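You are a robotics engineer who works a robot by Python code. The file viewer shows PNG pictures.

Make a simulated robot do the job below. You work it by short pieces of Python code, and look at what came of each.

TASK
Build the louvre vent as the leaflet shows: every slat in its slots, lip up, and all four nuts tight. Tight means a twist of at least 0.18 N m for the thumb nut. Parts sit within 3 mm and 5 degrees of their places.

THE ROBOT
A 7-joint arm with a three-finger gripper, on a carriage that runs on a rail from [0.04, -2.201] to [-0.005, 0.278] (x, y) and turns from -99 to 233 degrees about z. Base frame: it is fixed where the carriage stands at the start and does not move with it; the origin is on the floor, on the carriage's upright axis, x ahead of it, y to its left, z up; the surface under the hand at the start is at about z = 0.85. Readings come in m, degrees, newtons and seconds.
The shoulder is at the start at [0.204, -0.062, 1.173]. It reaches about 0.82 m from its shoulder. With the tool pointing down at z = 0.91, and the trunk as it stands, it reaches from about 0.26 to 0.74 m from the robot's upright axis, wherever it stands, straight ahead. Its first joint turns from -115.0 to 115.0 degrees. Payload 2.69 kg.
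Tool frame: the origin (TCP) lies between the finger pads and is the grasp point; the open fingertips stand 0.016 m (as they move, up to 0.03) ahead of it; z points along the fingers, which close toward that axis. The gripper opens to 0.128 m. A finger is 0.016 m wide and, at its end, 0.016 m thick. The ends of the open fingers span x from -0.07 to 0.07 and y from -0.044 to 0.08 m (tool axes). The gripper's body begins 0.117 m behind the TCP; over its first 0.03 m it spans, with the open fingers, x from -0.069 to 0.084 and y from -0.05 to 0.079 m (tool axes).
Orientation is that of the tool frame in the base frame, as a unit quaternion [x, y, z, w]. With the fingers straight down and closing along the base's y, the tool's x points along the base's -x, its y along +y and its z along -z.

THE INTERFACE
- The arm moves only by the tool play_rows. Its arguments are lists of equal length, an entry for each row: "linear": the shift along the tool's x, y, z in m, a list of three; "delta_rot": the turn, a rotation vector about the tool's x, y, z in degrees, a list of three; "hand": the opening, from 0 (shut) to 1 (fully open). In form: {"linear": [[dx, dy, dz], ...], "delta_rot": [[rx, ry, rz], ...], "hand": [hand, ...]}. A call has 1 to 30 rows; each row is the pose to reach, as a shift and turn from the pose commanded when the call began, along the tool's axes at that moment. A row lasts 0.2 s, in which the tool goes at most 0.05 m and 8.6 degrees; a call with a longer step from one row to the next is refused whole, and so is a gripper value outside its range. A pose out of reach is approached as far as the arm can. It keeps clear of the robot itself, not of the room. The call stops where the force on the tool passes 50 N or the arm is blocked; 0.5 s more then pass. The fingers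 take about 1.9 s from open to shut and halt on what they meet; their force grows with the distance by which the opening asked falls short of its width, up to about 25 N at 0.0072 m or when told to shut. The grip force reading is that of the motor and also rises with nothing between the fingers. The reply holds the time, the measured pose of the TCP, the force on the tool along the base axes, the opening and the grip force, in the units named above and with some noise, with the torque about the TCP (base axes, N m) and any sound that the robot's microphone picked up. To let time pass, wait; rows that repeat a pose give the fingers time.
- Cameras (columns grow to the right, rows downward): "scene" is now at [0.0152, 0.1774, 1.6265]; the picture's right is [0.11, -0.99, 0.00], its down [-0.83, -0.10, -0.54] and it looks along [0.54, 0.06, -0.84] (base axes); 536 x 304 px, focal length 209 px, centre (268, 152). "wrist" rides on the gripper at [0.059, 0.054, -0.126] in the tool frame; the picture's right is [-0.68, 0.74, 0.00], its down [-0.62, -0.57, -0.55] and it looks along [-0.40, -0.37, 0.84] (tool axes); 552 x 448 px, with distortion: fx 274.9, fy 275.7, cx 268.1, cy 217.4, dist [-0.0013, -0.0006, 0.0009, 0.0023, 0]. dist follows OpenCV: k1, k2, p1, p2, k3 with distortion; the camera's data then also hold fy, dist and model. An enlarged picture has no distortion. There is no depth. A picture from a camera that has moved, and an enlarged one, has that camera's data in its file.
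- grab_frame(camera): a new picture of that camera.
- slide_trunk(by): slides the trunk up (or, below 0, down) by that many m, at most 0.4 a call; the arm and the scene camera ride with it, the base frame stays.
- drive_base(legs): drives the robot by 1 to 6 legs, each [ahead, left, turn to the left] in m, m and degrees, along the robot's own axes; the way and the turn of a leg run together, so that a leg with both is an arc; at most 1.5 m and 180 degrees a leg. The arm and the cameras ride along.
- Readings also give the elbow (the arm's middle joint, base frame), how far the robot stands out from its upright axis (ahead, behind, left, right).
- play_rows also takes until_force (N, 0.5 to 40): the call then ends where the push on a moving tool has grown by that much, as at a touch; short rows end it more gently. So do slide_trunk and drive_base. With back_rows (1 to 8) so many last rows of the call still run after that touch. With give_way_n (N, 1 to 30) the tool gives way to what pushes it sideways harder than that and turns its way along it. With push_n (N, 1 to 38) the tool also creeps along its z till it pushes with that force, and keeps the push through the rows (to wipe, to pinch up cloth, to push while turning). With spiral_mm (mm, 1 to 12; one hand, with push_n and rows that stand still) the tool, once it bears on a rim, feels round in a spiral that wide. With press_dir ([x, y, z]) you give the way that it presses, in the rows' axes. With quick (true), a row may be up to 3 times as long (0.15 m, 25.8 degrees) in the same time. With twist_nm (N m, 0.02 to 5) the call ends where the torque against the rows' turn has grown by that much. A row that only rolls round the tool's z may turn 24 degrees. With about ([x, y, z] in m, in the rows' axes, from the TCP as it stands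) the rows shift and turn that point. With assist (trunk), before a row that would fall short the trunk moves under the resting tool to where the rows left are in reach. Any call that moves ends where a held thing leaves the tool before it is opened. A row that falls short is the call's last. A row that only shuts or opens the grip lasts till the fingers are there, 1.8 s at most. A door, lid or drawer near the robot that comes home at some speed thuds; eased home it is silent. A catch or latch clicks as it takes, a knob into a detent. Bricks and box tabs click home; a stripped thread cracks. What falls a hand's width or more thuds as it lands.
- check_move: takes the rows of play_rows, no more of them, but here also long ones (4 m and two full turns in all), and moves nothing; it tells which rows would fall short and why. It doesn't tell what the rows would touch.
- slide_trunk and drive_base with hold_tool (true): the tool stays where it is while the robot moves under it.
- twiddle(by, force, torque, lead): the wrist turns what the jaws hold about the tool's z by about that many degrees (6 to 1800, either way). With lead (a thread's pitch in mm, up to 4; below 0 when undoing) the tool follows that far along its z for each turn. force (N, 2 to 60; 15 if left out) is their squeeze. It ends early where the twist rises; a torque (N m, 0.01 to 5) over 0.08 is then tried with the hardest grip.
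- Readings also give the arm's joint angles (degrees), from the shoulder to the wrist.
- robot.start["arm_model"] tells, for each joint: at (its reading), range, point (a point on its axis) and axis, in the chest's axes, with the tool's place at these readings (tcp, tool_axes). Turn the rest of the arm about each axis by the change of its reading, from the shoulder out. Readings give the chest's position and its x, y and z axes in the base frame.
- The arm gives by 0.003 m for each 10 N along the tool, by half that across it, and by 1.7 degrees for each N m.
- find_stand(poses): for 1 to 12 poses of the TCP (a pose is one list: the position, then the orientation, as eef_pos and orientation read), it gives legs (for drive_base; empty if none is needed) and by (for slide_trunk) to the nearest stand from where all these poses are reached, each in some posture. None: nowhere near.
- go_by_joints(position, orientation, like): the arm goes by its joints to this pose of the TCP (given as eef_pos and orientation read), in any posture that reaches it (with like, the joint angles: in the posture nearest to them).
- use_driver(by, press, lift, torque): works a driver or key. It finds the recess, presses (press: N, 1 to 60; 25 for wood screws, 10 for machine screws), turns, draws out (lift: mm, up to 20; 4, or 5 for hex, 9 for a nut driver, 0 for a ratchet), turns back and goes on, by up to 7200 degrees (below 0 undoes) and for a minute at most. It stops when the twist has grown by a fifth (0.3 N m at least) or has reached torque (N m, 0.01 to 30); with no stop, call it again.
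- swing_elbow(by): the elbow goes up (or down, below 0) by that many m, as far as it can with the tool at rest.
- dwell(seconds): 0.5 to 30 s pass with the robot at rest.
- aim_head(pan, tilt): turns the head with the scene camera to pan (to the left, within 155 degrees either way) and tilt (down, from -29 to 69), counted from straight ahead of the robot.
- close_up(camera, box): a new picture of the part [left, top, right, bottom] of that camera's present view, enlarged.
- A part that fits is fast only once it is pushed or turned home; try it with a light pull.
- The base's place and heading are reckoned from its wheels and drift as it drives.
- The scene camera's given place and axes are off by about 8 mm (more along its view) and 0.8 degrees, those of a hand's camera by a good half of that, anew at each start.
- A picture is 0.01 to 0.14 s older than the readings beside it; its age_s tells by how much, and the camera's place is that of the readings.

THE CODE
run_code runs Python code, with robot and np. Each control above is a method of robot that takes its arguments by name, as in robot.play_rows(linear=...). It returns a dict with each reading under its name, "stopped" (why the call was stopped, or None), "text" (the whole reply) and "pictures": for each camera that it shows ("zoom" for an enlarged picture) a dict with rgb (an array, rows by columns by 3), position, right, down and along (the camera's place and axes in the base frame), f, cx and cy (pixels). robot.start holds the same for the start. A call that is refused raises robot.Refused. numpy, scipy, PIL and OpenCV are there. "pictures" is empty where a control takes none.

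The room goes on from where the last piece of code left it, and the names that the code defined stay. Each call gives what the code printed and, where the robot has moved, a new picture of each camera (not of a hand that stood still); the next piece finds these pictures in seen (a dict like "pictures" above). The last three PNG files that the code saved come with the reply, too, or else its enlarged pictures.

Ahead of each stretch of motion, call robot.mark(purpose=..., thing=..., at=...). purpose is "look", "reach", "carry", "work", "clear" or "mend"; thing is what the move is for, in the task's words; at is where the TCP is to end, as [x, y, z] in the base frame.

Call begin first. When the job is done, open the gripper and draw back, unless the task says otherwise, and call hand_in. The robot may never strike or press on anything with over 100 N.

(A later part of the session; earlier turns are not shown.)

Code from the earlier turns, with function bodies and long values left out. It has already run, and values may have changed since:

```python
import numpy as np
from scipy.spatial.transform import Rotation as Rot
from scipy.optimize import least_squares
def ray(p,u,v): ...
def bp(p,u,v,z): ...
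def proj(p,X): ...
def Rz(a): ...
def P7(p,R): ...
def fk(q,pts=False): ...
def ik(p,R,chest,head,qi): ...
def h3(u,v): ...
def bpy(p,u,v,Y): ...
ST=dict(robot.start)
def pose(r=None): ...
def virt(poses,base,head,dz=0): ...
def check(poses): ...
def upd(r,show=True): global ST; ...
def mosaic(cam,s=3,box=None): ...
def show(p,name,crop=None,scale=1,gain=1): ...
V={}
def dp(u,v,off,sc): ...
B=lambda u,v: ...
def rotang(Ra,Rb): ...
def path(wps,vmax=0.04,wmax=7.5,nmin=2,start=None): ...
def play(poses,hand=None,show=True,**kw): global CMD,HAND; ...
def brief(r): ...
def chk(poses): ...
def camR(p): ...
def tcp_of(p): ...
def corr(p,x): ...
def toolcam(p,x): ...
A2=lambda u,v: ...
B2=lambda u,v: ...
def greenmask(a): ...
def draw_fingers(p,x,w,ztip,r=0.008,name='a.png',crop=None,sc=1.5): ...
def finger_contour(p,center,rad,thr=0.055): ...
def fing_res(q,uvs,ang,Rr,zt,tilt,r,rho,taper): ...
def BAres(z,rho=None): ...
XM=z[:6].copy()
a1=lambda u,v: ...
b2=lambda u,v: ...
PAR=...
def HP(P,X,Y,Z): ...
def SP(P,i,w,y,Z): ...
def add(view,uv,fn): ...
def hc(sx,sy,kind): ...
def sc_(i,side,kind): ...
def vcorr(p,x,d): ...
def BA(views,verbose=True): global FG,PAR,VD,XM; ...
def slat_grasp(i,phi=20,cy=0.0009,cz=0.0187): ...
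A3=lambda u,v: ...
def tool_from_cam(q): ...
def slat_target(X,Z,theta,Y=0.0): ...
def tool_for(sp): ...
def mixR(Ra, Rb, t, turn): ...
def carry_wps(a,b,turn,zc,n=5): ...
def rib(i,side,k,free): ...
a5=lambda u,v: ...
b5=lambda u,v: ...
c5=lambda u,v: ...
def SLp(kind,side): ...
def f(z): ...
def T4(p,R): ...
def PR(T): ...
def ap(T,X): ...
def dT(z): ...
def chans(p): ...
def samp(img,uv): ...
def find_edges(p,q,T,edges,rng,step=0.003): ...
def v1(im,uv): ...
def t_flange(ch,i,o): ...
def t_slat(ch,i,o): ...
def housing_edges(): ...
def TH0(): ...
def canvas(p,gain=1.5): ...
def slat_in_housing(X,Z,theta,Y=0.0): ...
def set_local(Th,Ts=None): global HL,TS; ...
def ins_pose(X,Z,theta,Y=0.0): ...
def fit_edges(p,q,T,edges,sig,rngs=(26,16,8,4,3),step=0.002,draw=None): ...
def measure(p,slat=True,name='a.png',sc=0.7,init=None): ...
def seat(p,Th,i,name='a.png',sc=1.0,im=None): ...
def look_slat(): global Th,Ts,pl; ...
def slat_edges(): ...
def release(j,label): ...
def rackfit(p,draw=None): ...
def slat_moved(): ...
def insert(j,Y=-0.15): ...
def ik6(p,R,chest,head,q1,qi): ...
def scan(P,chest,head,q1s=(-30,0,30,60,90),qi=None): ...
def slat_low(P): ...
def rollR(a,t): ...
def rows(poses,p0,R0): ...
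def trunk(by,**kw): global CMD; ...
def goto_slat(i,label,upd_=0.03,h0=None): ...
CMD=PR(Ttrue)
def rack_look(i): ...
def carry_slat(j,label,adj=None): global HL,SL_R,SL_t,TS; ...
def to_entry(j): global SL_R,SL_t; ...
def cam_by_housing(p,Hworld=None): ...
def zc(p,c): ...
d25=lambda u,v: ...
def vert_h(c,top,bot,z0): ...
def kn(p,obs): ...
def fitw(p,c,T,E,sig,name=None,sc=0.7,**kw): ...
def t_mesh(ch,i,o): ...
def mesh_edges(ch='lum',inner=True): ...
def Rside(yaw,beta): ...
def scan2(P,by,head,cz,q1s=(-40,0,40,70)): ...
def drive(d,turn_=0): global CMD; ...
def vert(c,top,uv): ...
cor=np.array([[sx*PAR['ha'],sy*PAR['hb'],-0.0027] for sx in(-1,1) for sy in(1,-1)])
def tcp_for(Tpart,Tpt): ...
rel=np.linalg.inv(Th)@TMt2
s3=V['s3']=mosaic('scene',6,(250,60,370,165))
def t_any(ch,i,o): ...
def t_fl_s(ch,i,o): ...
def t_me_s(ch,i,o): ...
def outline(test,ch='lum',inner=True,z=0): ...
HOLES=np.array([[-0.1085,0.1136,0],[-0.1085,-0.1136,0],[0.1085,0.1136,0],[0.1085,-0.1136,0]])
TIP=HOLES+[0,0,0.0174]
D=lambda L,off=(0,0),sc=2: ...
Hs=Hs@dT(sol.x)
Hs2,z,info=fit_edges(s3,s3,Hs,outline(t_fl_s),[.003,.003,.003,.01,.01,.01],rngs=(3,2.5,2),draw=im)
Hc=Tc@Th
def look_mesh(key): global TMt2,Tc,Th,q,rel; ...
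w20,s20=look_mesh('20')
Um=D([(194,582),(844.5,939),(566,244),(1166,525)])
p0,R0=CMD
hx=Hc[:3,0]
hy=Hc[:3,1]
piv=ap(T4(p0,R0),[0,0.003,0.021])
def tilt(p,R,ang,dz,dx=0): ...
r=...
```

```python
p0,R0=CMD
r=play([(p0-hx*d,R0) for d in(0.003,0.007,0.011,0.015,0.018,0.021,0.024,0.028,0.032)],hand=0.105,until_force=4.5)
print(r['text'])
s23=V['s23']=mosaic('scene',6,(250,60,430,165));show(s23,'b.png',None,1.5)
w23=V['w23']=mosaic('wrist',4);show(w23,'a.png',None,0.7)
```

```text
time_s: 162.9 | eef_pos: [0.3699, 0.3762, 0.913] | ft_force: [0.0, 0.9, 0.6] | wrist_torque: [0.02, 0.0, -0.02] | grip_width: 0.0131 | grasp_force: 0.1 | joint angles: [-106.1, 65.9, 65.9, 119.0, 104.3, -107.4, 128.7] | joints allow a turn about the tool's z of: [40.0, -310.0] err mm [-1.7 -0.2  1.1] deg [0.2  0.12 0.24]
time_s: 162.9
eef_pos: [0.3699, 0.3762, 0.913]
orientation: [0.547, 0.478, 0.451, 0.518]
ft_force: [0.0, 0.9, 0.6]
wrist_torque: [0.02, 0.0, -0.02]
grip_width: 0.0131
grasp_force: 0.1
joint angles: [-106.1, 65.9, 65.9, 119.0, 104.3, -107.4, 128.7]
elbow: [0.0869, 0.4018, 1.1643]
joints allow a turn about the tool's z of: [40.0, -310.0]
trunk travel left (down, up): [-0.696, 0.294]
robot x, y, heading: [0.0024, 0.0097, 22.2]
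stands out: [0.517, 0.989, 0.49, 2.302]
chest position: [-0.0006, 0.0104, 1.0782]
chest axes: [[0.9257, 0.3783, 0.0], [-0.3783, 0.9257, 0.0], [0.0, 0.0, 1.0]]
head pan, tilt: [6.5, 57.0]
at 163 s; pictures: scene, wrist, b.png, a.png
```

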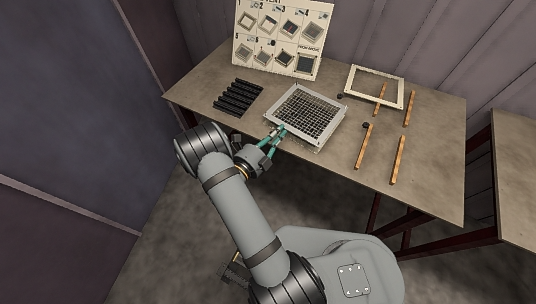

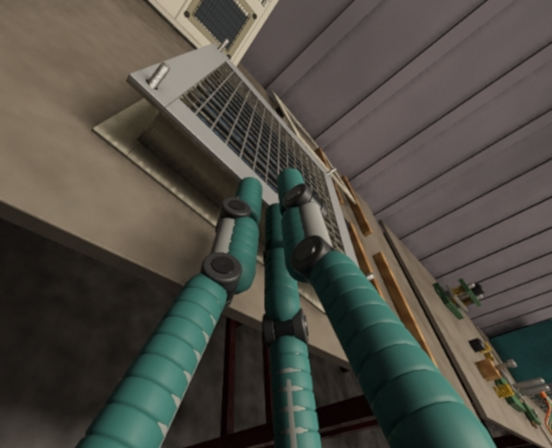

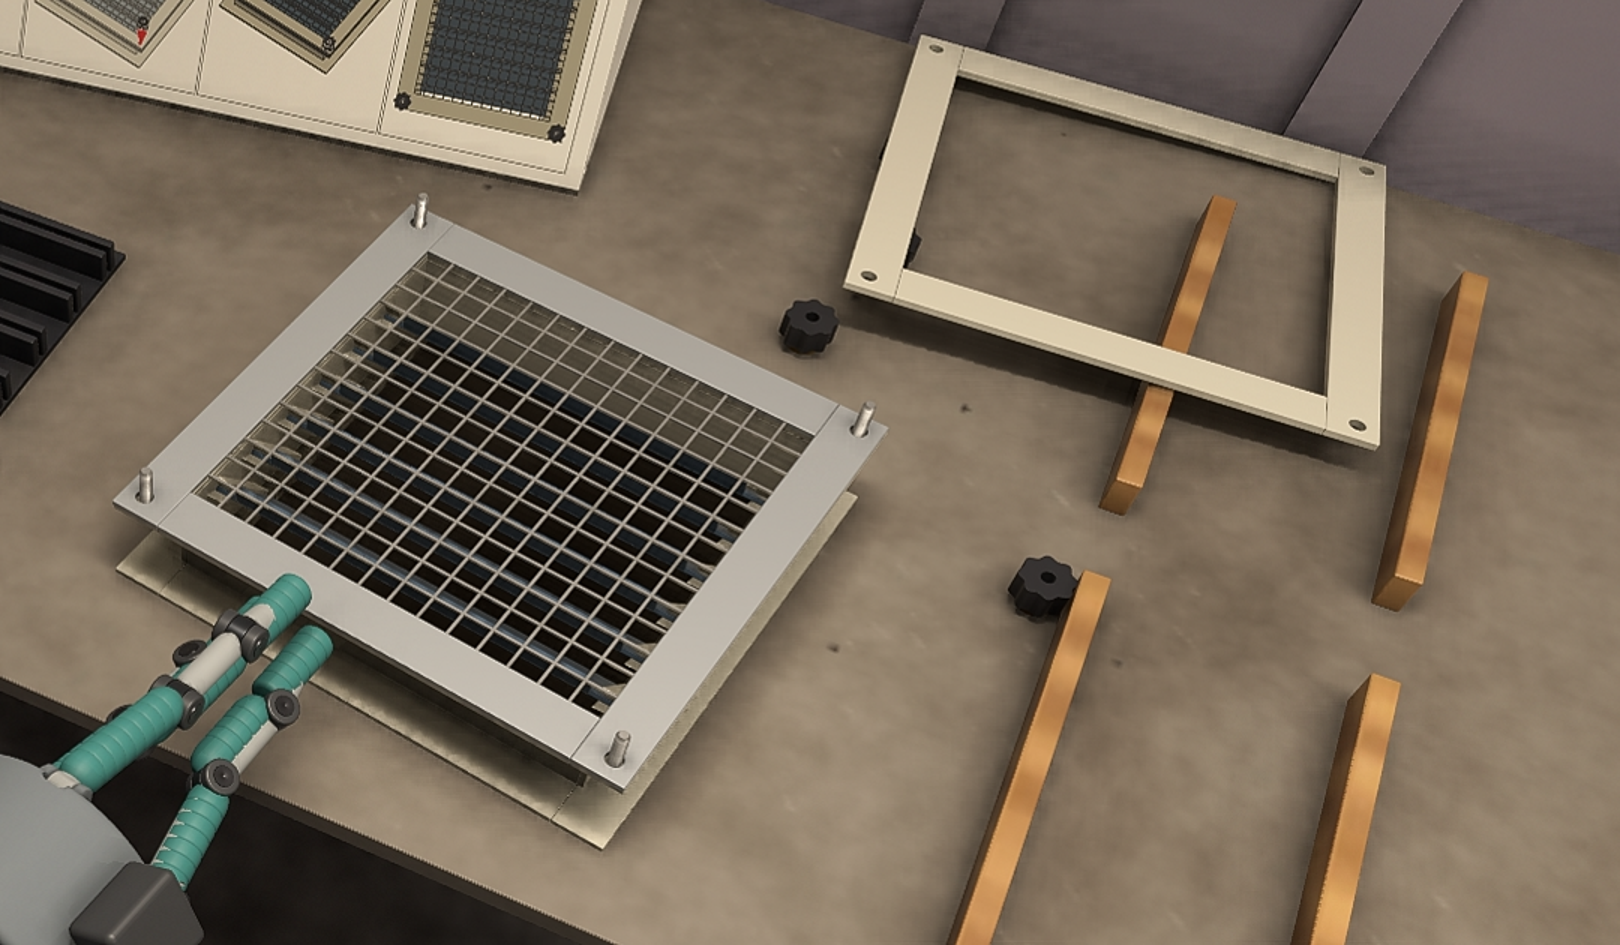

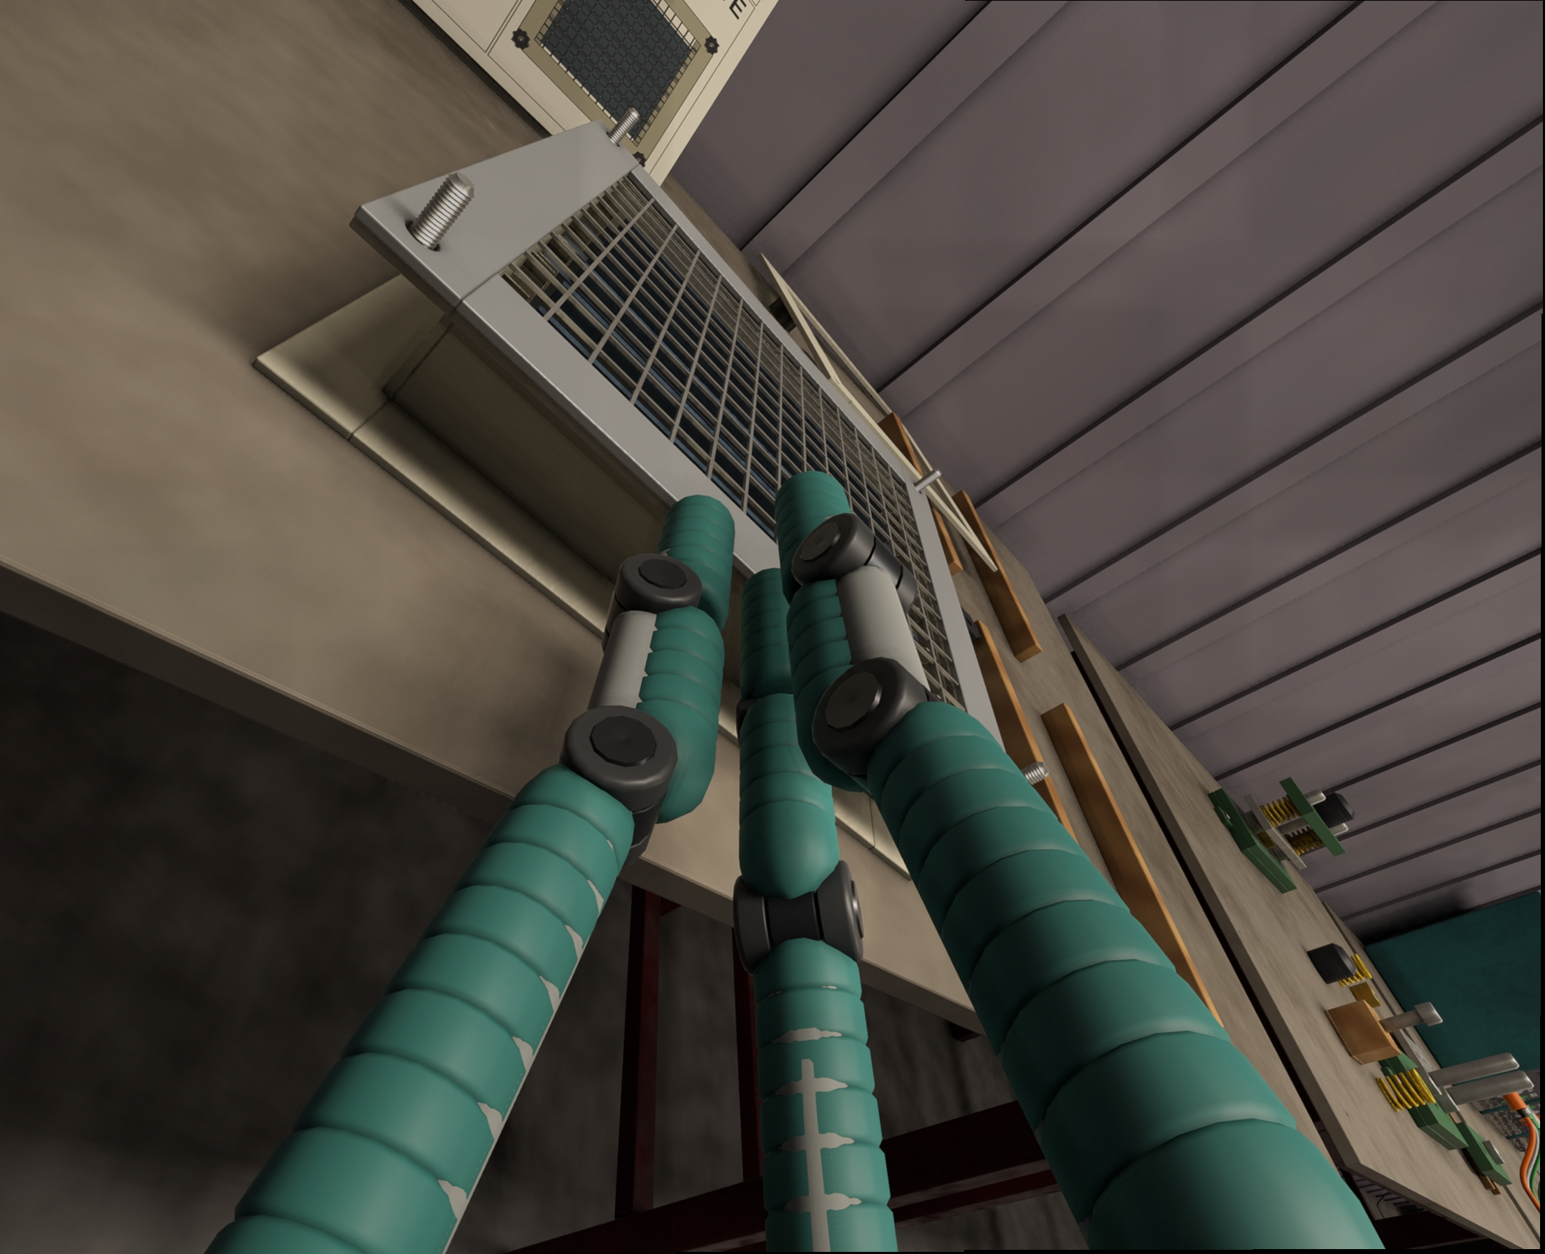

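```python
D15=lambda L:D(L,(0,0),1.5)
MZ=np.array([0,0,0.0027])
P3=np.r_[np.array([[-PAR['ha'],PAR['hb'],0],[-PAR['ha'],-PAR['hb'],0],[PAR['ha'],-PAR['hb'],0],[PAR['ha'],PAR['hb'],0]])+MZ,TIP]
U=D15([(113,500),(624,790),(888,427),(412,204),(145,471),(622,735),(422,196),(868,405)])
def campose(p,z):
    c=dict(p);R=Rot.from_rotvec(z[3:6]).as_matrix()@camR(p);c['position']=p['position']+z[:3];c['right'],c['down'],c['along']=R.T;return c
sol=least_squares(lambda z:np.r_[(proj(campose(s23,z),ap(Hc,P3))-U).ravel()/0.5,z[:3]/0.008,z[3:]/0.012],np.zeros(6),x_scale=0.001);print(sol.x,sol.fun.round(1))
cs=campose(s23,sol.x);ZS=sol.x
Uc=D15([(868,275),(1357,425),(936,48),(1367,170)])
for u in Uc: print(bp(cs,*u,0.8745))
T0=T4([0.85,0.12,0.874],np.eye(3))
for name,HH in (('same',HOLES),('turned',HOLES[:,[1,0,2]]*np.array([[-1,-1,1],[1,1,1],[1,1,1],[-1,-1,1]]))):
    s2=least_squares(lambda z:(proj(cs,ap(T0@dT(z),HH))-Uc).ravel(),np.zeros(6),x_scale=0.001);print(name,HH[0],(T0@dT(s2.x))[:3,3],np.degrees(s2.x[3:]),s2.fun.round(1))
    if name=='same': TC=T0@dT(s2.x)
print('nuts',[bp(cs,*u,0.868).round(4) for u in D15([(811,316),(1047,577)])])
print('batten',[bp(cs,*u,0.8716).round(4) for u in D15([(1115,480),(1143,485),(1214,196),(1236,200)])])
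print('Hc',Hc)
show(mosaic('scene',6,(335,58,415,115)),'a.png',None,3)
```

```text
[ 0.0101  0.0142 -0.0147 -0.0089  0.0064 -0.001 ] [ 0.1 -0.2 -0.7 -3.5 -0.5 -0.4  0.5 -1.2 -0.7  1.2  0.5  2.  -0.4  0.8  1.2  1.3  1.3  1.8 -1.8 -0.7  0.5 -0.1]
[0.7495 0.2348 0.8745]
[0.7606 0.0088 0.8745]
[0.9397 0.2566 0.8745]
[0.9482 0.0364 0.8745]
same [-0.1085  0.1136  0.    ] [0.8578 0.133  0.8697] [2.1935 4.68   6.0765] [-0.   0.1  0.  -0.1  0.  -0.1 -0.   0.1]
turned [-0.1136  0.1085  0.    ] [0.8234 0.1357 0.8943] [1.4656 7.3403 5.2164] [-1.3 -0.3  1.1  0.5  2.   0.5 -1.7 -0.8]
nuts [array([0.7164, 0.2505, 0.868 ]), array([0.6089, 0.1089, 0.868 ])]
batten [array([0.6763, 0.0972, 0.8716]), array([0.6793, 0.0854, 0.8716]), array([0.8944, 0.0998, 0.8716]), array([0.8967, 0.0894, 0.8716])]
Hc [[ 0.9907  0.1362 -0.0003  0.5282]
 [-0.1362  0.9907  0.0014  0.3343]
 [ 0.0005 -0.0014  1.      0.8956]
 [ 0.      0.      0.      1.    ]]
at 163 s; pictures: a.png
```

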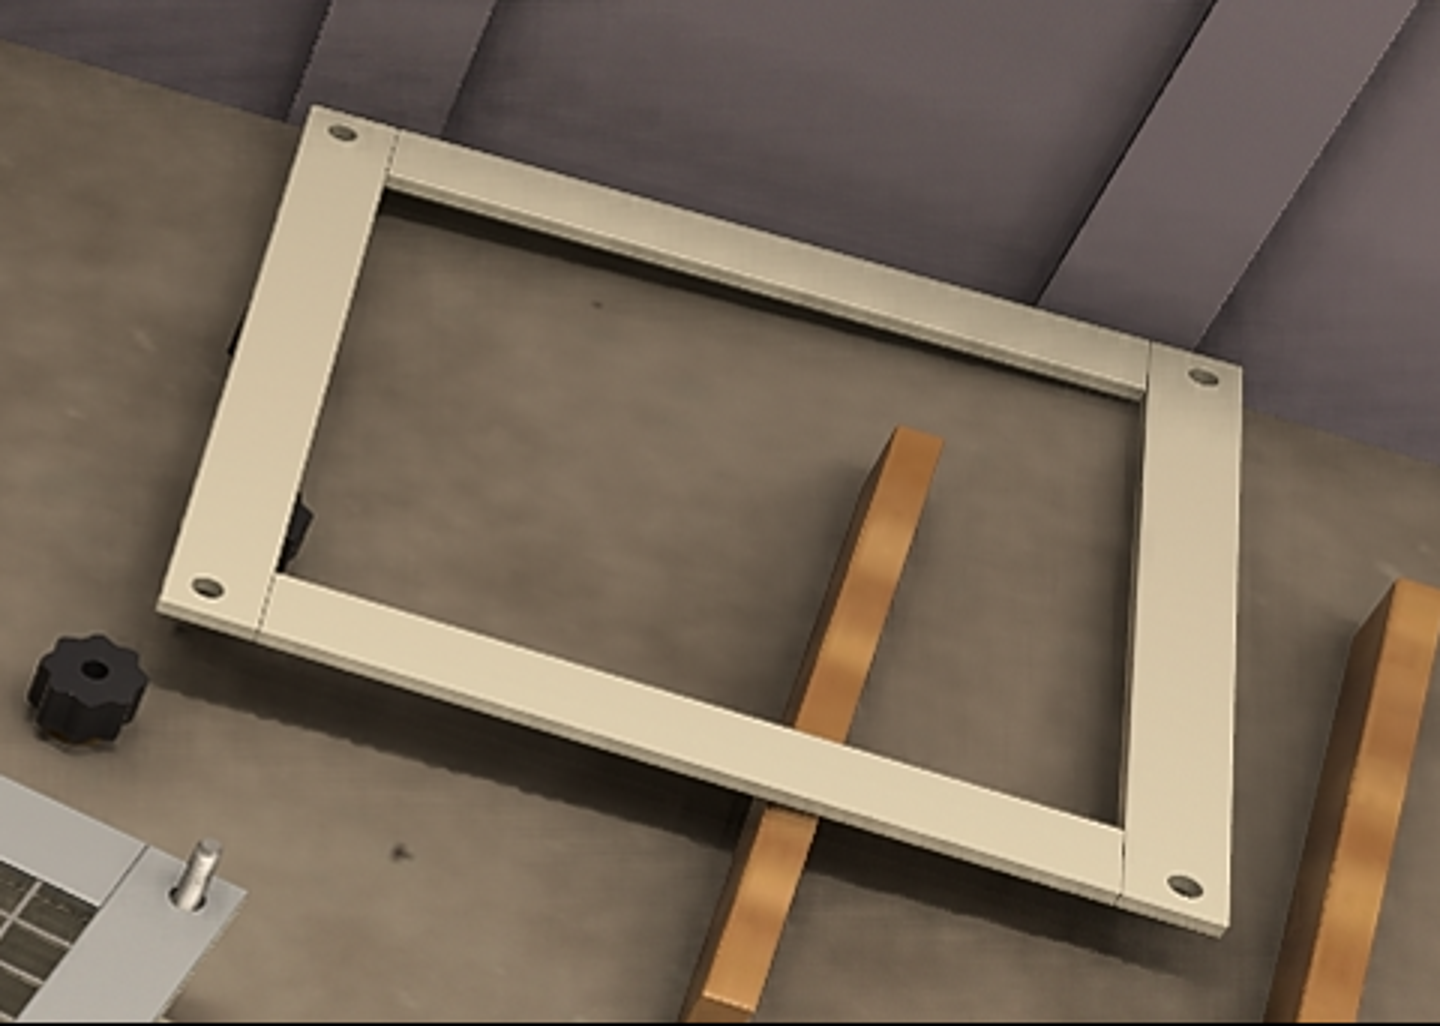

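```python
print(TC)
def cover_grasp(TC,ang,yoff=0.020):
    # ang: angle between the closing direction and the bar's plane; bar centre at tool (0,0.0062,zc)
    Rct=Rside(0,90-ang)   # tool in cover frame
    cbar=np.array([-PAR['ha']+PAR['hw']/2,yoff,-0.002])
    zc=0.0235-0.002-0.0118*np.sin(np.radians(ang))
    return TC@T4(cbar-Rct@np.array([0,0.0062,zc]),Rct)
for ang in (5,8,10,12,14,16):
    G=cover_grasp(TC,ang);p,R=G[:3,3],G[:3,:3]
    ps=[(np.array([0.42,0.33,1.0]),Rside(-7,30)),(np.array([0.6,0.2,1.0]),Rside(0,70)),(p-R[:,2]*0.05,R),(p,R),(p+[0,0,0.04],R)]
    print(ang,p,'tilt',np.degrees(np.arccos(-R[2,2])).round(1),chk(ps))
print(robot.start['arm_model'])
```

```text
[[ 0.9911 -0.1042  0.0834  0.8578]
 [ 0.1073  0.9937 -0.0338  0.133 ]
 [-0.0794  0.0425  0.9959  0.8697]
 [ 0.      0.      0.      1.    ]]
5 [0.7437 0.14   0.8974] tilt 2.5 would fall short: row 2, 3, 4, 5 (row 2: joint 5 at its end (1 is at the shoulder); short by 0.038 m and 7.0 degrees; no clear posture reaches the last pose from here; it does with the tool turned by [2.0, -15.0, -1.0] degrees about the base axes; with assist the robot looks for a place from which the rows are in reach)
8 [0.7427 0.1399 0.8964] tilt 4.2 would fall short: row 2, 3, 4, 5 (row 2: joint 5 at its end (1 is at the shoulder); short by 0.038 m and 7.0 degrees; the last pose is in reach with the trunk moved by 0.1 m; with assist the robot looks for a place from which the rows are in reach)
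10 [0.7421 0.1399 0.8957] tilt 6.0 would fall short: row 2, 3, 4, 5 (row 2: joint 5 at its end (1 is at the shoulder); short by 0.038 m and 7.0 degrees; the last pose is in reach with the trunk moved by 0.05 m; with assist the robot looks for a place from which the rows are in reach)
12 [0.7415 0.1398 0.895 ] tilt 7.8 would fall short: row 2, 3, 4, 5 (row 2: joint 5 at its end (1 is at the shoulder); short by 0.038 m and 7.0 degrees; another posture of the arm reaches the last pose; with assist the robot looks for a place from which the rows are in reach)
14 [0.7409 0.1398 0.8943] tilt 9.7 would fall short: row 2, 3, 4, 5 (row 2: joint 5 at its end (1 is at the shoulder); short by 0.038 m and 7.0 degrees; another posture of the arm reaches the last pose; with assist the robot looks for a place from which the rows are in reach)
16 [0.7404 0.1398 0.8936] tilt 11.7 would fall short: row 2, 3, 4, 5 (row 2: joint 5 at its end (1 is at the shoulder); short by 0.038 m and 7.0 degrees; another posture of the arm reaches the last pose; with assist the robot looks for a place from which the rows are in reach)
{'at': [23.39, -41.67, 12.82, 94.84, -24.94, 85.91, -6.65], 'range': [[-112.0, 112.0], [-135.0, 135.0], [-18.0, 155.0], [2.0, 147.0], [-164.0, 164.0], [-164.0, 164.0], [-172.0, 172.0]], 'point': [[0.06, 0.0, -0.1], [0.2041, -0.0623, -0.02], [0.2041, -0.0623, 0.0], [0.2971, -0.0316, 0.2723], [0.3747, -0.0059, 0.2831], [0.5181, 0.0415, 0.235], [0.5181, 0.0415, 0.165]], 'axis': [[0.0, 0.0, -1.0], [0.0, 0.0, -1.0], [-0.3138, 0.9495, 0.0], [-0.3138, 0.9495, 0.0], [0.9048, 0.299, -0.3033], [0.101, 0.8603, -0.4996], [0.0002, 0.0006, -1.0]], 'slides': [False, False, False, False, False, False, False], 'tcp': [0.5182, 0.0416, -0.045], 'tool_axes': [[-1.0, 0.0008, -0.0002], [0.0008, 1.0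, 0.0006], [0.0002, 0.0006, -1.0]]}
at 163 s; pictures: scene, wrist
```

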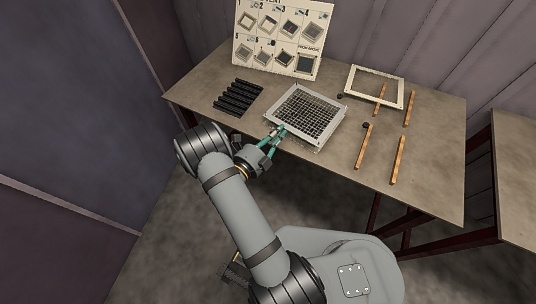

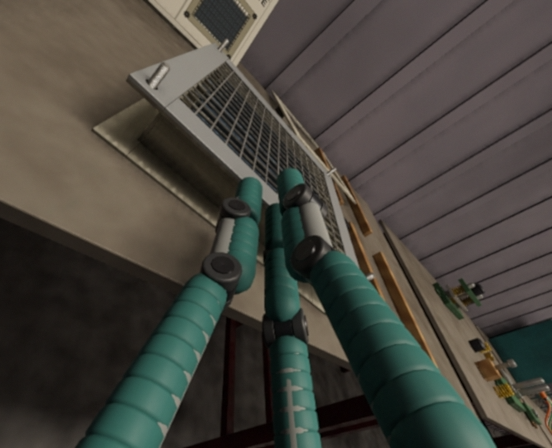

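```python
AM=robot.start['arm_model'];T0=T4(AM['tcp'],np.array(AM['tool_axes']).T)
qn=np.array(ST['joint angles']);ch=np.array(ST['chest position']);hd=22.2
def fkw(qq,ch,hd,pts=False):
    T,P=fk(qq,True);Tw=T4(ch,Rz(hd));return (Tw@T,ap(Tw,P)) if pts else Tw@T
print(fkw(qn,ch,hd)[:3,3],CMD[0])
for dz in (0.05,0.10,0.14):
  for ang in (8,10,12,14):
    G=cover_grasp(TC,ang);p,R=G[:3,3],G[:3,:3]
    out=[]
    for h in (0,0.05,0.09):
        qq,e=ik(p+[0,0,h],R,ch+[0,0,dz],hd,np.array([20,-10,70,40,0,85,0.]));out.append((qq.round(0).tolist(),round(e,1)))
    print(dz,ang,out)
```

```text
[0.3696 0.3765 0.9128] [0.3716 0.3764 0.9119]
0.05 8 [([14.0, 0.0, 74.0, 23.0, -26.0, 94.0, 63.0], 0.0), ([14.0, -0.0, 72.0, 16.0, -31.0, 106.0, 58.0], 3.3), ([14.0, -0.0, 68.0, 16.0, -34.0, 111.0, 56.0], 8.5)]
0.05 10 [([12.0, 3.0, 67.0, 40.0, -20.0, 80.0, 68.0], 0.0), ([14.0, 1.0, 65.0, 31.0, -26.0, 93.0, 64.0], 0.0), ([14.0, -0.0, 68.0, 16.0, -33.0, 110.0, 57.0], 2.4)]
0.05 12 [([10.0, 6.0, 63.0, 49.0, -17.0, 71.0, 70.0], 0.0), ([12.0, 3.0, 60.0, 43.0, -21.0, 82.0, 67.0], 0.0), ([13.0, 1.0, 60.0, 33.0, -26.0, 95.0, 63.0], 0.0)]
0.05 14 [([7.0, 9.0, 60.0, 55.0, -15.0, 64.0, 71.0], 0.0), ([9.0, 6.0, 56.0, 51.0, -18.0, 74.0, 69.0], 0.0), ([11.0, 4.0, 55.0, 44.0, -22.0, 84.0, 66.0], 0.0)]
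0.1 8 [([14.0, 1.0, 78.0, 28.0, -22.0, 84.0, 67.0], 0.0), ([14.0, 0.0, 74.0, 23.0, -26.0, 94.0, 63.0], 0.0), ([14.0, -0.0, 73.0, 16.0, -31.0, 105.0, 59.0], 2.3)]
0.1 10 [([11.0, 4.0, 72.0, 42.0, -17.0, 72.0, 70.0], 0.0), ([12.0, 3.0, 67.0, 40.0, -20.0, 80.0, 68.0], 0.0), ([13.0, 1.0, 65.0, 34.0, -24.0, 90.0, 65.0], 0.0)]
0.1 12 [([8.0, 8.0, 68.0, 50.0, -14.0, 64.0, 71.0], 0.0), ([10.0, 6.0, 63.0, 49.0, -17.0, 71.0, 70.0], 0.0), ([11.0, 4.0, 60.0, 45.0, -20.0, 80.0, 68.0], 0.0)]
0.1 14 [([5.0, 12.0, 66.0, 56.0, -12.0, 57.0, 72.0], 0.0), ([7.0, 9.0, 60.0, 55.0, -15.0, 64.0, 71.0], 0.0), ([9.0, 7.0, 57.0, 52.0, -17.0, 72.0, 69.0], 0.0)]
0.14 8 [([14.0, 1.0, 84.0, 24.0, -21.0, 81.0, 68.0], 0.0), ([14.0, 1.0, 76.0, 28.0, -22.0, 85.0, 66.0], 0.0), ([14.0, 0.0, 74.0, 23.0, -26.0, 94.0, 63.0], 0.0)]
0.14 10 [([11.0, 4.0, 77.0, 40.0, -16.0, 68.0, 71.0], 0.0), ([11.0, 4.0, 71.0, 42.0, -18.0, 73.0, 70.0], 0.0), ([12.0, 3.0, 67.0, 40.0, -20.0, 80.0, 68.0], 0.0)]
0.14 12 [([8.0, 8.0, 74.0, 48.0, -13.0, 60.0, 72.0], 0.0), ([9.0, 7.0, 67.0, 50.0, -15.0, 65.0, 71.0], 0.0), ([10.0, 6.0, 63.0, 49.0, -17.0, 71.0, 70.0], 0.0)]
0.14 14 [([5.0, 13.0, 71.0, 54.0, -10.0, 53.0, 73.0], 0.0), ([6.0, 11.0, 65.0, 56.0, -12.0, 58.0, 72.0], 0.0), ([7.0, 9.0, 60.0, 55.0, -15.0, 64.0, 71.0], 0.0)]
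at 163 s; pictures: none, as the robot has not moved
```

```python
G=cover_grasp(TC,10);Pg,Rg_=G[:3,3],G[:3,:3];Ppre=Pg-Rg_[:,2]*0.075;print(Pg,Ppre)
ch2=ch+[0,0,0.10]
for seed in ([13,1,65,34,-24,90,65],[-10,40,62,45,10,80,90],[-25,40,62,45,30,80,90]):
    qp,e=ik(Ppre,Rg_,ch2,hd,np.array(seed,float));print(qp.round(0),e)
    for t in np.linspace(0,1,11):
        T,P=fkw(qn+(qp-qn)*t,ch2,hd,True);print('  ',round(t,1),'tcp',T[:3,3].round(3),'z',T[:3,2].round(2),'wrist',P[5].round(2),'elbow',P[3].round(2))
```

```text
[0.7421 0.1399 0.8957] [0.7353 0.136  0.9703]
[ 12.   3.  62.  44. -21.  81.  67.] 0.0002933457967933933
   0.0 tcp [0.37  0.377 1.013] z [ 0.99 -0.14 -0.05] wrist [0.09 0.41 1.03] elbow [0.09 0.4  1.26]
   0.1 tcp [0.43  0.405 0.965] z [ 0.96 -0.14 -0.25] wrist [0.16 0.44 1.03] elbow [0.14 0.4  1.27]
   0.2 tcp [0.49  0.444 0.927] z [ 0.91 -0.06 -0.42] wrist [0.24 0.46 1.04] elbow [0.19 0.4  1.27]
   0.3 tcp [0.547 0.481 0.904] z [ 0.83  0.06 -0.55] wrist [0.31 0.46 1.06] elbow [0.24 0.39 1.27]
   0.4 tcp [0.599 0.505 0.896] z [ 0.74  0.19 -0.65] wrist [0.39 0.45 1.08] elbow [0.29 0.37 1.27]
   0.5 tcp [0.645 0.507 0.898] z [ 0.63  0.29 -0.72] wrist [0.47 0.43 1.1 ] elbow [0.34 0.34 1.27]
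   0.6 tcp [0.683 0.482 0.905] z [ 0.52  0.34 -0.79] wrist [0.54 0.39 1.12] elbow [0.38 0.3  1.27]
   0.7 tcp [0.713 0.428 0.914] z [ 0.41  0.33 -0.85] wrist [0.6  0.33 1.15] elbow [0.41 0.25 1.28]
   0.8 tcp [0.734 0.347 0.927] z [ 0.3   0.27 -0.92] wrist [0.65 0.27 1.18] elbow [0.44 0.2  1.28]
   0.9 tcp [0.742 0.246 0.945] z [ 0.2   0.17 -0.97] wrist [0.69 0.2  1.22] elbow [0.47 0.15 1.28]
   1.0 tcp [0.735 0.136 0.97 ] z [ 0.09  0.05 -0.99] wrist [0.71 0.12 1.25] elbow [0.48 0.09 1.28]
[ -0.  19.  65.  37. -22.  85.  62.] 0.000598579326551273
   0.0 tcp [0.37  0.377 1.013] z [ 0.99 -0.14 -0.05] wrist [0.09 0.41 1.03] elbow [0.09 0.4  1.26]
   0.1 tcp [0.429 0.403 0.963] z [ 0.96 -0.14 -0.25] wrist [0.16 0.44 1.03] elbow [0.13 0.4  1.26]
   0.2 tcp [0.488 0.44  0.923] z [ 0.9  -0.07 -0.43] wrist [0.24 0.46 1.04] elbow [0.18 0.4  1.26]
   0.3 tcp [0.545 0.477 0.901] z [ 0.83  0.06 -0.56] wrist [0.31 0.46 1.06] elbow [0.23 0.38 1.26]
   0.4 tcp [0.597 0.502 0.893] z [ 0.74  0.18 -0.65] wrist [0.39 0.45 1.08] elbow [0.28 0.36 1.26]
   0.5 tcp [0.643 0.505 0.896] z [ 0.63  0.29 -0.72] wrist [0.47 0.42 1.1 ] elbow [0.33 0.33 1.26]
   0.6 tcp [0.682 0.479 0.903] z [ 0.52  0.34 -0.78] wrist [0.54 0.39 1.12] elbow [0.37 0.3  1.27]
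   0.7 tcp [0.713 0.424 0.913] z [ 0.41  0.33 -0.85] wrist [0.6  0.33 1.15] elbow [0.4  0.26 1.27]
   0.8 tcp [0.734 0.343 0.926] z [ 0.3   0.26 -0.92] wrist [0.65 0.27 1.18] elbow [0.44 0.21 1.27]
   0.9 tcp [0.742 0.244 0.944] z [ 0.2   0.16 -0.97] wrist [0.69 0.2  1.22] elbow [0.46 0.16 1.27]
   1.0 tcp [0.735 0.136 0.97 ] z [ 0.09  0.05 -0.99] wrist [0.71 0.12 1.25] elbow [0.48 0.11 1.27]
[ -1.  20.  66.  36. -22.  86.  61.] 0.0008041573351334621
   0.0 tcp [0.37  0.377 1.013] z [ 0.99 -0.14 -0.05] wrist [0.09 0.41 1.03] elbow [0.09 0.4  1.26]
   0.1 tcp [0.429 0.403 0.962] z [ 0.96 -0.14 -0.25] wrist [0.16 0.44 1.03] elbow [0.13 0.4  1.26]
   0.2 tcp [0.488 0.44  0.923] z [ 0.9  -0.07 -0.43] wrist [0.24 0.46 1.04] elbow [0.18 0.4  1.26]
   0.3 tcp [0.545 0.478 0.9  ] z [ 0.83  0.06 -0.56] wrist [0.31 0.46 1.06] elbow [0.23 0.38 1.26]
   0.4 tcp [0.598 0.503 0.893] z [ 0.74  0.19 -0.65] wrist [0.39 0.45 1.07] elbow [0.28 0.36 1.26]
   0.5 tcp [0.643 0.505 0.895] z [ 0.63  0.29 -0.72] wrist [0.47 0.42 1.1 ] elbow [0.33 0.33 1.26]
   0.6 tcp [0.682 0.48  0.903] z [ 0.52  0.34 -0.78] wrist [0.54 0.39 1.12] elbow [0.37 0.3  1.26]
   0.7 tcp [0.713 0.425 0.913] z [ 0.41  0.33 -0.85] wrist [0.6  0.33 1.15] elbow [0.4  0.26 1.26]
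   0.8 tcp [0.734 0.343 0.926] z [ 0.3   0.26 -0.92] wrist [0.65 0.27 1.18] elbow [0.43 0.21 1.26]
   0.9 tcp [0.742 0.243 0.944] z [ 0.2   0.16 -0.97] wrist [0.69 0.2  1.22] elbow [0.46 0.16 1.26]
   1.0 tcp [0.735 0.136 0.97 ] z [ 0.09  0.05 -0.99] wrist [0.71 0.12 1.25] elbow [0.48 0.11 1.26]
at 163 s; pictures: none, as the robot has not moved
```

```python
Ppre=Pg-Rg_[:,2]*0.10
def follow(poses,qs,ch,hd):
    Q=[]
    for p,R in poses:
        qs,e=ik(p,R,ch,hd,qs);Q.append(np.r_[qs,e])
    return np.array(Q)
st=(CMD[0]+[0,0,0.10],CMD[1])
for PM,yaw,be in [((0.62,0.20,1.05),10,20),((0.68,0.17,1.05),10,25),((0.70,0.15,1.04),5,30),((0.66,0.15,1.03),10,35),((0.72,0.15,1.06),10,25)]:
    pp=path([(PM,Rside(yaw,be))],start=st)
    Q=follow(pp,qn,ch2,hd);qm=Q[-1,:7]
    qp,e=ik(Ppre,Rg_,ch2,hd,np.array([qm[0]*0.3+5,10,62,45,-20,85,65.]))
    Ts=[fkw(qm+(qp-qm)*t,ch2,hd) for t in np.linspace(0,1,11)];X=np.array([T[:3,3] for T in Ts])
    print(PM,yaw,be,'qm',Q[-1].round(0),'qp',qp.round(0),'min',X.min(0).round(3),'max',X.max(0).round(3))
```

```text
(0.62, 0.2, 1.05) 10 20 qm [-43.  70.  39. 142.   9. -84. 114.   0.] qp [  4.  14.  62.  39. -23.  88.  62.] min [0.62  0.122 0.951] max [0.768 0.2   1.05 ]
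(0.68, 0.17, 1.05) 10 25 qm [-32.  61.  37. 131.  -2. -62. 111.   0.] qp [  5.  13.  62.  40. -23.  87.  63.] min [0.68  0.101 0.97 ] max [0.775 0.17  1.05 ]
(0.7, 0.15, 1.04) 5 30 qm [-30.  57.  36. 125.  -1. -48. 108.   0.] qp [  5.  12.  61.  40. -23.  87.  63.] min [0.7   0.108 0.974] max [0.771 0.15  1.04 ]
(0.66, 0.15, 1.03) 10 35 qm [-26.  56.  31. 133. -11. -47. 110.   0.] qp [  5.  12.  61.  40. -23.  87.  63.] min [0.66  0.083 0.975] max [0.758 0.15  1.03 ]
(0.72, 0.15, 1.06) 10 25 qm [-26.  56.  37. 123.  -9. -54. 113.   0.] qp [  5.  12.  61.  40. -23.  87.  63.] min [0.72  0.086 0.978] max [0.788 0.15  1.06 ]
at 163 s; pictures: none, as the robot has not moved
```

```python
robot.mark(purpose='reach',thing='cover frame',at=Pg.round(4).tolist())
r=trunk(0.10)
pp=path([((0.68,0.17,1.05),Rside(10,25))],vmax=0.045);txt=chk(pp);print(txt)
if txt.startswith('every'):
    r=play(pp,hand=np.linspace(0.14,0.38,len(pp)))
    qm=np.array(r['joint angles']);ch2=np.array(r['chest position'])
    qp,e=ik(Ppre,Rg_,ch2,hd,np.array([qm[0]*0.3+5,10,62,45,-20,85,65.]))
    X=np.array([fkw(qm+(qp-qm)*t,ch2,hd)[:3,3] for t in np.linspace(0,1,21)]);print(qp.round(0),e,X.min(0),X.max(0),ch2)
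    if e<0.5 and X[:,2].min()>0.955 and X[:,1].max()<0.27 and X[:,0].max()<0.85:
        r=upd(robot.go_by_joints(position=Ppre.tolist(),orientation=Rot.from_matrix(Rg_).as_quat().tolist(),like=qp.tolist()),False)
        print(brief(r));m=pose();print(m[0]-Ppre,rotang(m[1],Rg_));CMD=(Ppre,Rg_) if np.linalg.norm(m[0]-Ppre)<0.004 else m
        w24=V['w24']=mosaic('wrist',4);show(w24,'a.png',None,0.7)
```

```text
time_s: 164.7 | eef_pos: [0.3692, 0.3767, 1.0121] | ft_force: [-0.5, -0.1, 0.2] | wrist_torque: [0.01, 0.0, -0.04] | grip_width: 0.0131 | grasp_force: 0.0 | joint angles: [-106.4, 66.2, 65.5, 119.1, 104.2, -107.2, 128.2] dz 0.10000000000000009 err [-2.4  0.3  0.2]
every row is in reach
time_s: 167.4 | eef_pos: [0.6804, 0.1714, 1.0511] | ft_force: [-0.3, 0.1, 0.2] | wrist_torque: [0.0, 0.01, 0.02] | grip_width: 0.0487 | grasp_force: 0.0 | joint angles: [-39.5, 70.1, 38.1, 125.4, -6.9, -57.6, 112.0] | joints allow a turn about the tool's z of: [60.0, -290.0] err mm [0.4 1.4 1.1] deg [-0.16  0.09  0.2 ]
[  4.  14.  61.  41. -22.  86.  62.] 0.00010126300704259057 [0.6823 0.0983 0.9727] [0.7744 0.1718 1.0501] [0.0015 0.0109 1.1785]
time_s: 170.9 | eef_pos: [0.7347, 0.1355, 0.9946] | ft_force: [0.5, -0.2, -0.4] | wrist_torque: [0.01, -0.02, -0.01] | grip_width: 0.0487 | grasp_force: 0.1 | joint angles: [6.7, 10.2, 60.7, 41.4, -22.5, 86.0, 63.7]
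[ 0.0016  0.0008 -0.0006] 0.17806182609528853
at 171 s; pictures: scene, wrist, a.png
```

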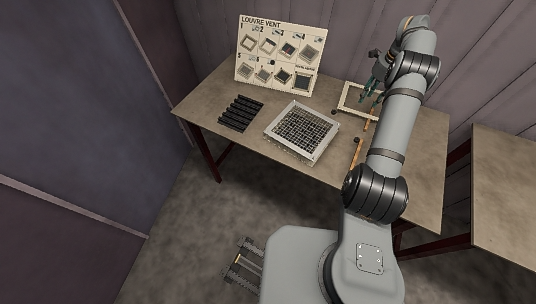

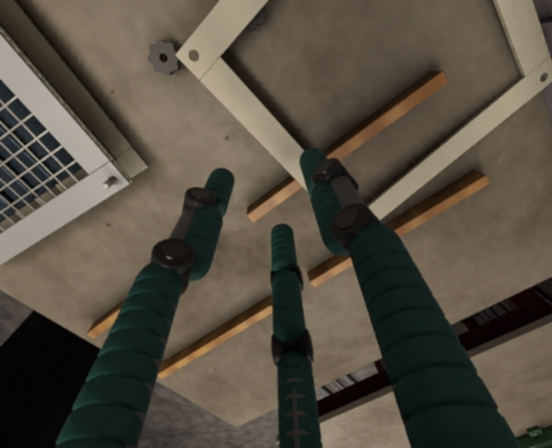

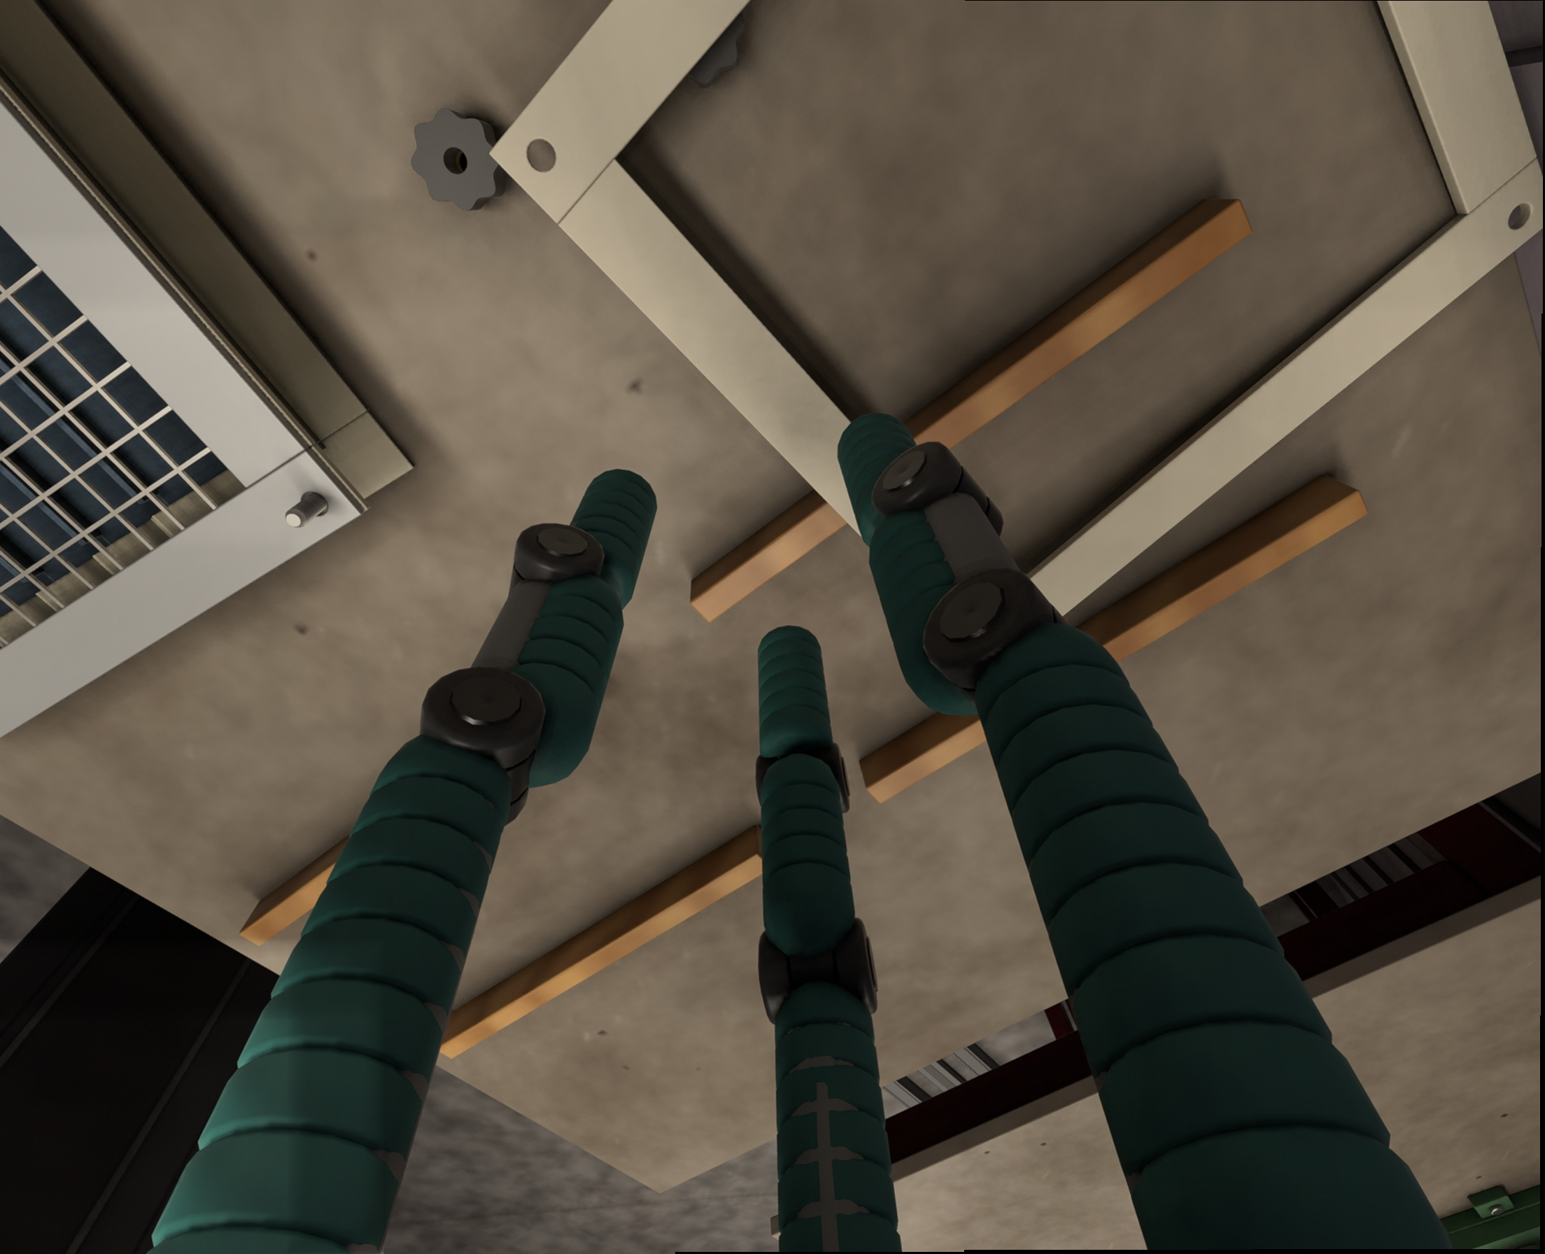

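```python
def wcam(p,T=None):
    T=T4(*CMD) if T is None else T;qq=toolcam(p,XM);R=T[:3,:3]@camR(qq);qq['position']=ap(T,qq['position']);qq['right'],qq['down'],qq['along']=R.T;return qq
c24=wcam(w24);D7=lambda L:D(L,(0,0),0.7)
a_,b_,w_=PAR['ha'],PAR['hb'],PAR['hw']
P3=np.array([HOLES[0],HOLES[3],[-a_,b_,0],[-a_+w_,b_-w_,0],[a_-w_,-b_+w_,0],[-a_,b_-w_,0]])
U=D7([(540,155),(1519,216),(489,153),(615,158),(1466,214),(559,223)])
sol=least_squares(lambda z:np.r_[(proj(c24,ap(TC@dT(z),P3))-U).ravel(),z[3:]/0.01],np.zeros(6),x_scale=0.001);print(sol.x,sol.fun.round(1))
def t_cov(ch,i,o): return v1(ch['blue'],i)<-0.08 and v1(ch['L'],i)>95 and v1(ch['gr'],o)<0.012 and v1(ch['L'],o)>15
im=canvas(w24)
TC2,z,info=fit_edges(w24,c24,TC@dT(sol.x),outline(t_cov),[.003,.003,.003,.01,.01,.01],rngs=(6,4,3),draw=im);print(z[:3]*1000,np.degrees(z[3:]),info);print(TC2)
print(ap(TC2,cor*[1,1,0]-[0,0,0.004]))
print('batten',[bp(c24,*u,0.8716).round(4) for u in D7([(691,600),(709,622),(1240,200),(1252,231)])])
print('nut',bp(c24,*D7([(455,160)])[0],0.868),'FR stud tip',bp(c24,*D7([(294,519)])[0],0.913),ap(Hc,TIP[3]))
show(im,'a.png',None,0.7)
```

```text
[ 0.001   0.0003 -0.0023  0.0055  0.0036  0.0042] [ 1.2 -1.3 -0.7  0.4  0.9  0.4 -0.9 -0.   0.8 -0.5 -1.5  1.   0.5  0.4  0.4]
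[-0.0772 -0.0868  0.9659] [ 0.1673  0.0893 -0.036 ] {0: (19, 0.9), 1: (13, 0.6), 2: (17, 1.3), 3: (11, 0.9), 4: (65, 0.4), 5: (92, 0.5), 6: (32, 0.6), 7: (87, 0.7)}
[[ 0.9902 -0.107   0.0894  0.8586]
 [ 0.111   0.9929 -0.0416  0.1333]
 [-0.0844  0.0511  0.9951  0.8683]
 [ 0.      0.      0.      1.    ]]
[[ 0.7279  0.2425  0.8806]
 [ 0.7542 -0.0018  0.868 ]
 [ 0.9622  0.2687  0.8606]
 [ 0.9885  0.0245  0.848 ]]
batten [array([0.6804, 0.0982, 0.8716]), array([0.6798, 0.0866, 0.8716]), array([0.8958, 0.1013, 0.8716]), array([0.8958, 0.0907, 0.8716])]
nut [0.7164 0.2499 0.868 ] FR stud tip [0.6212 0.2064 0.913 ] [0.6202 0.207  0.9132]
at 171 s; pictures: a.png
```

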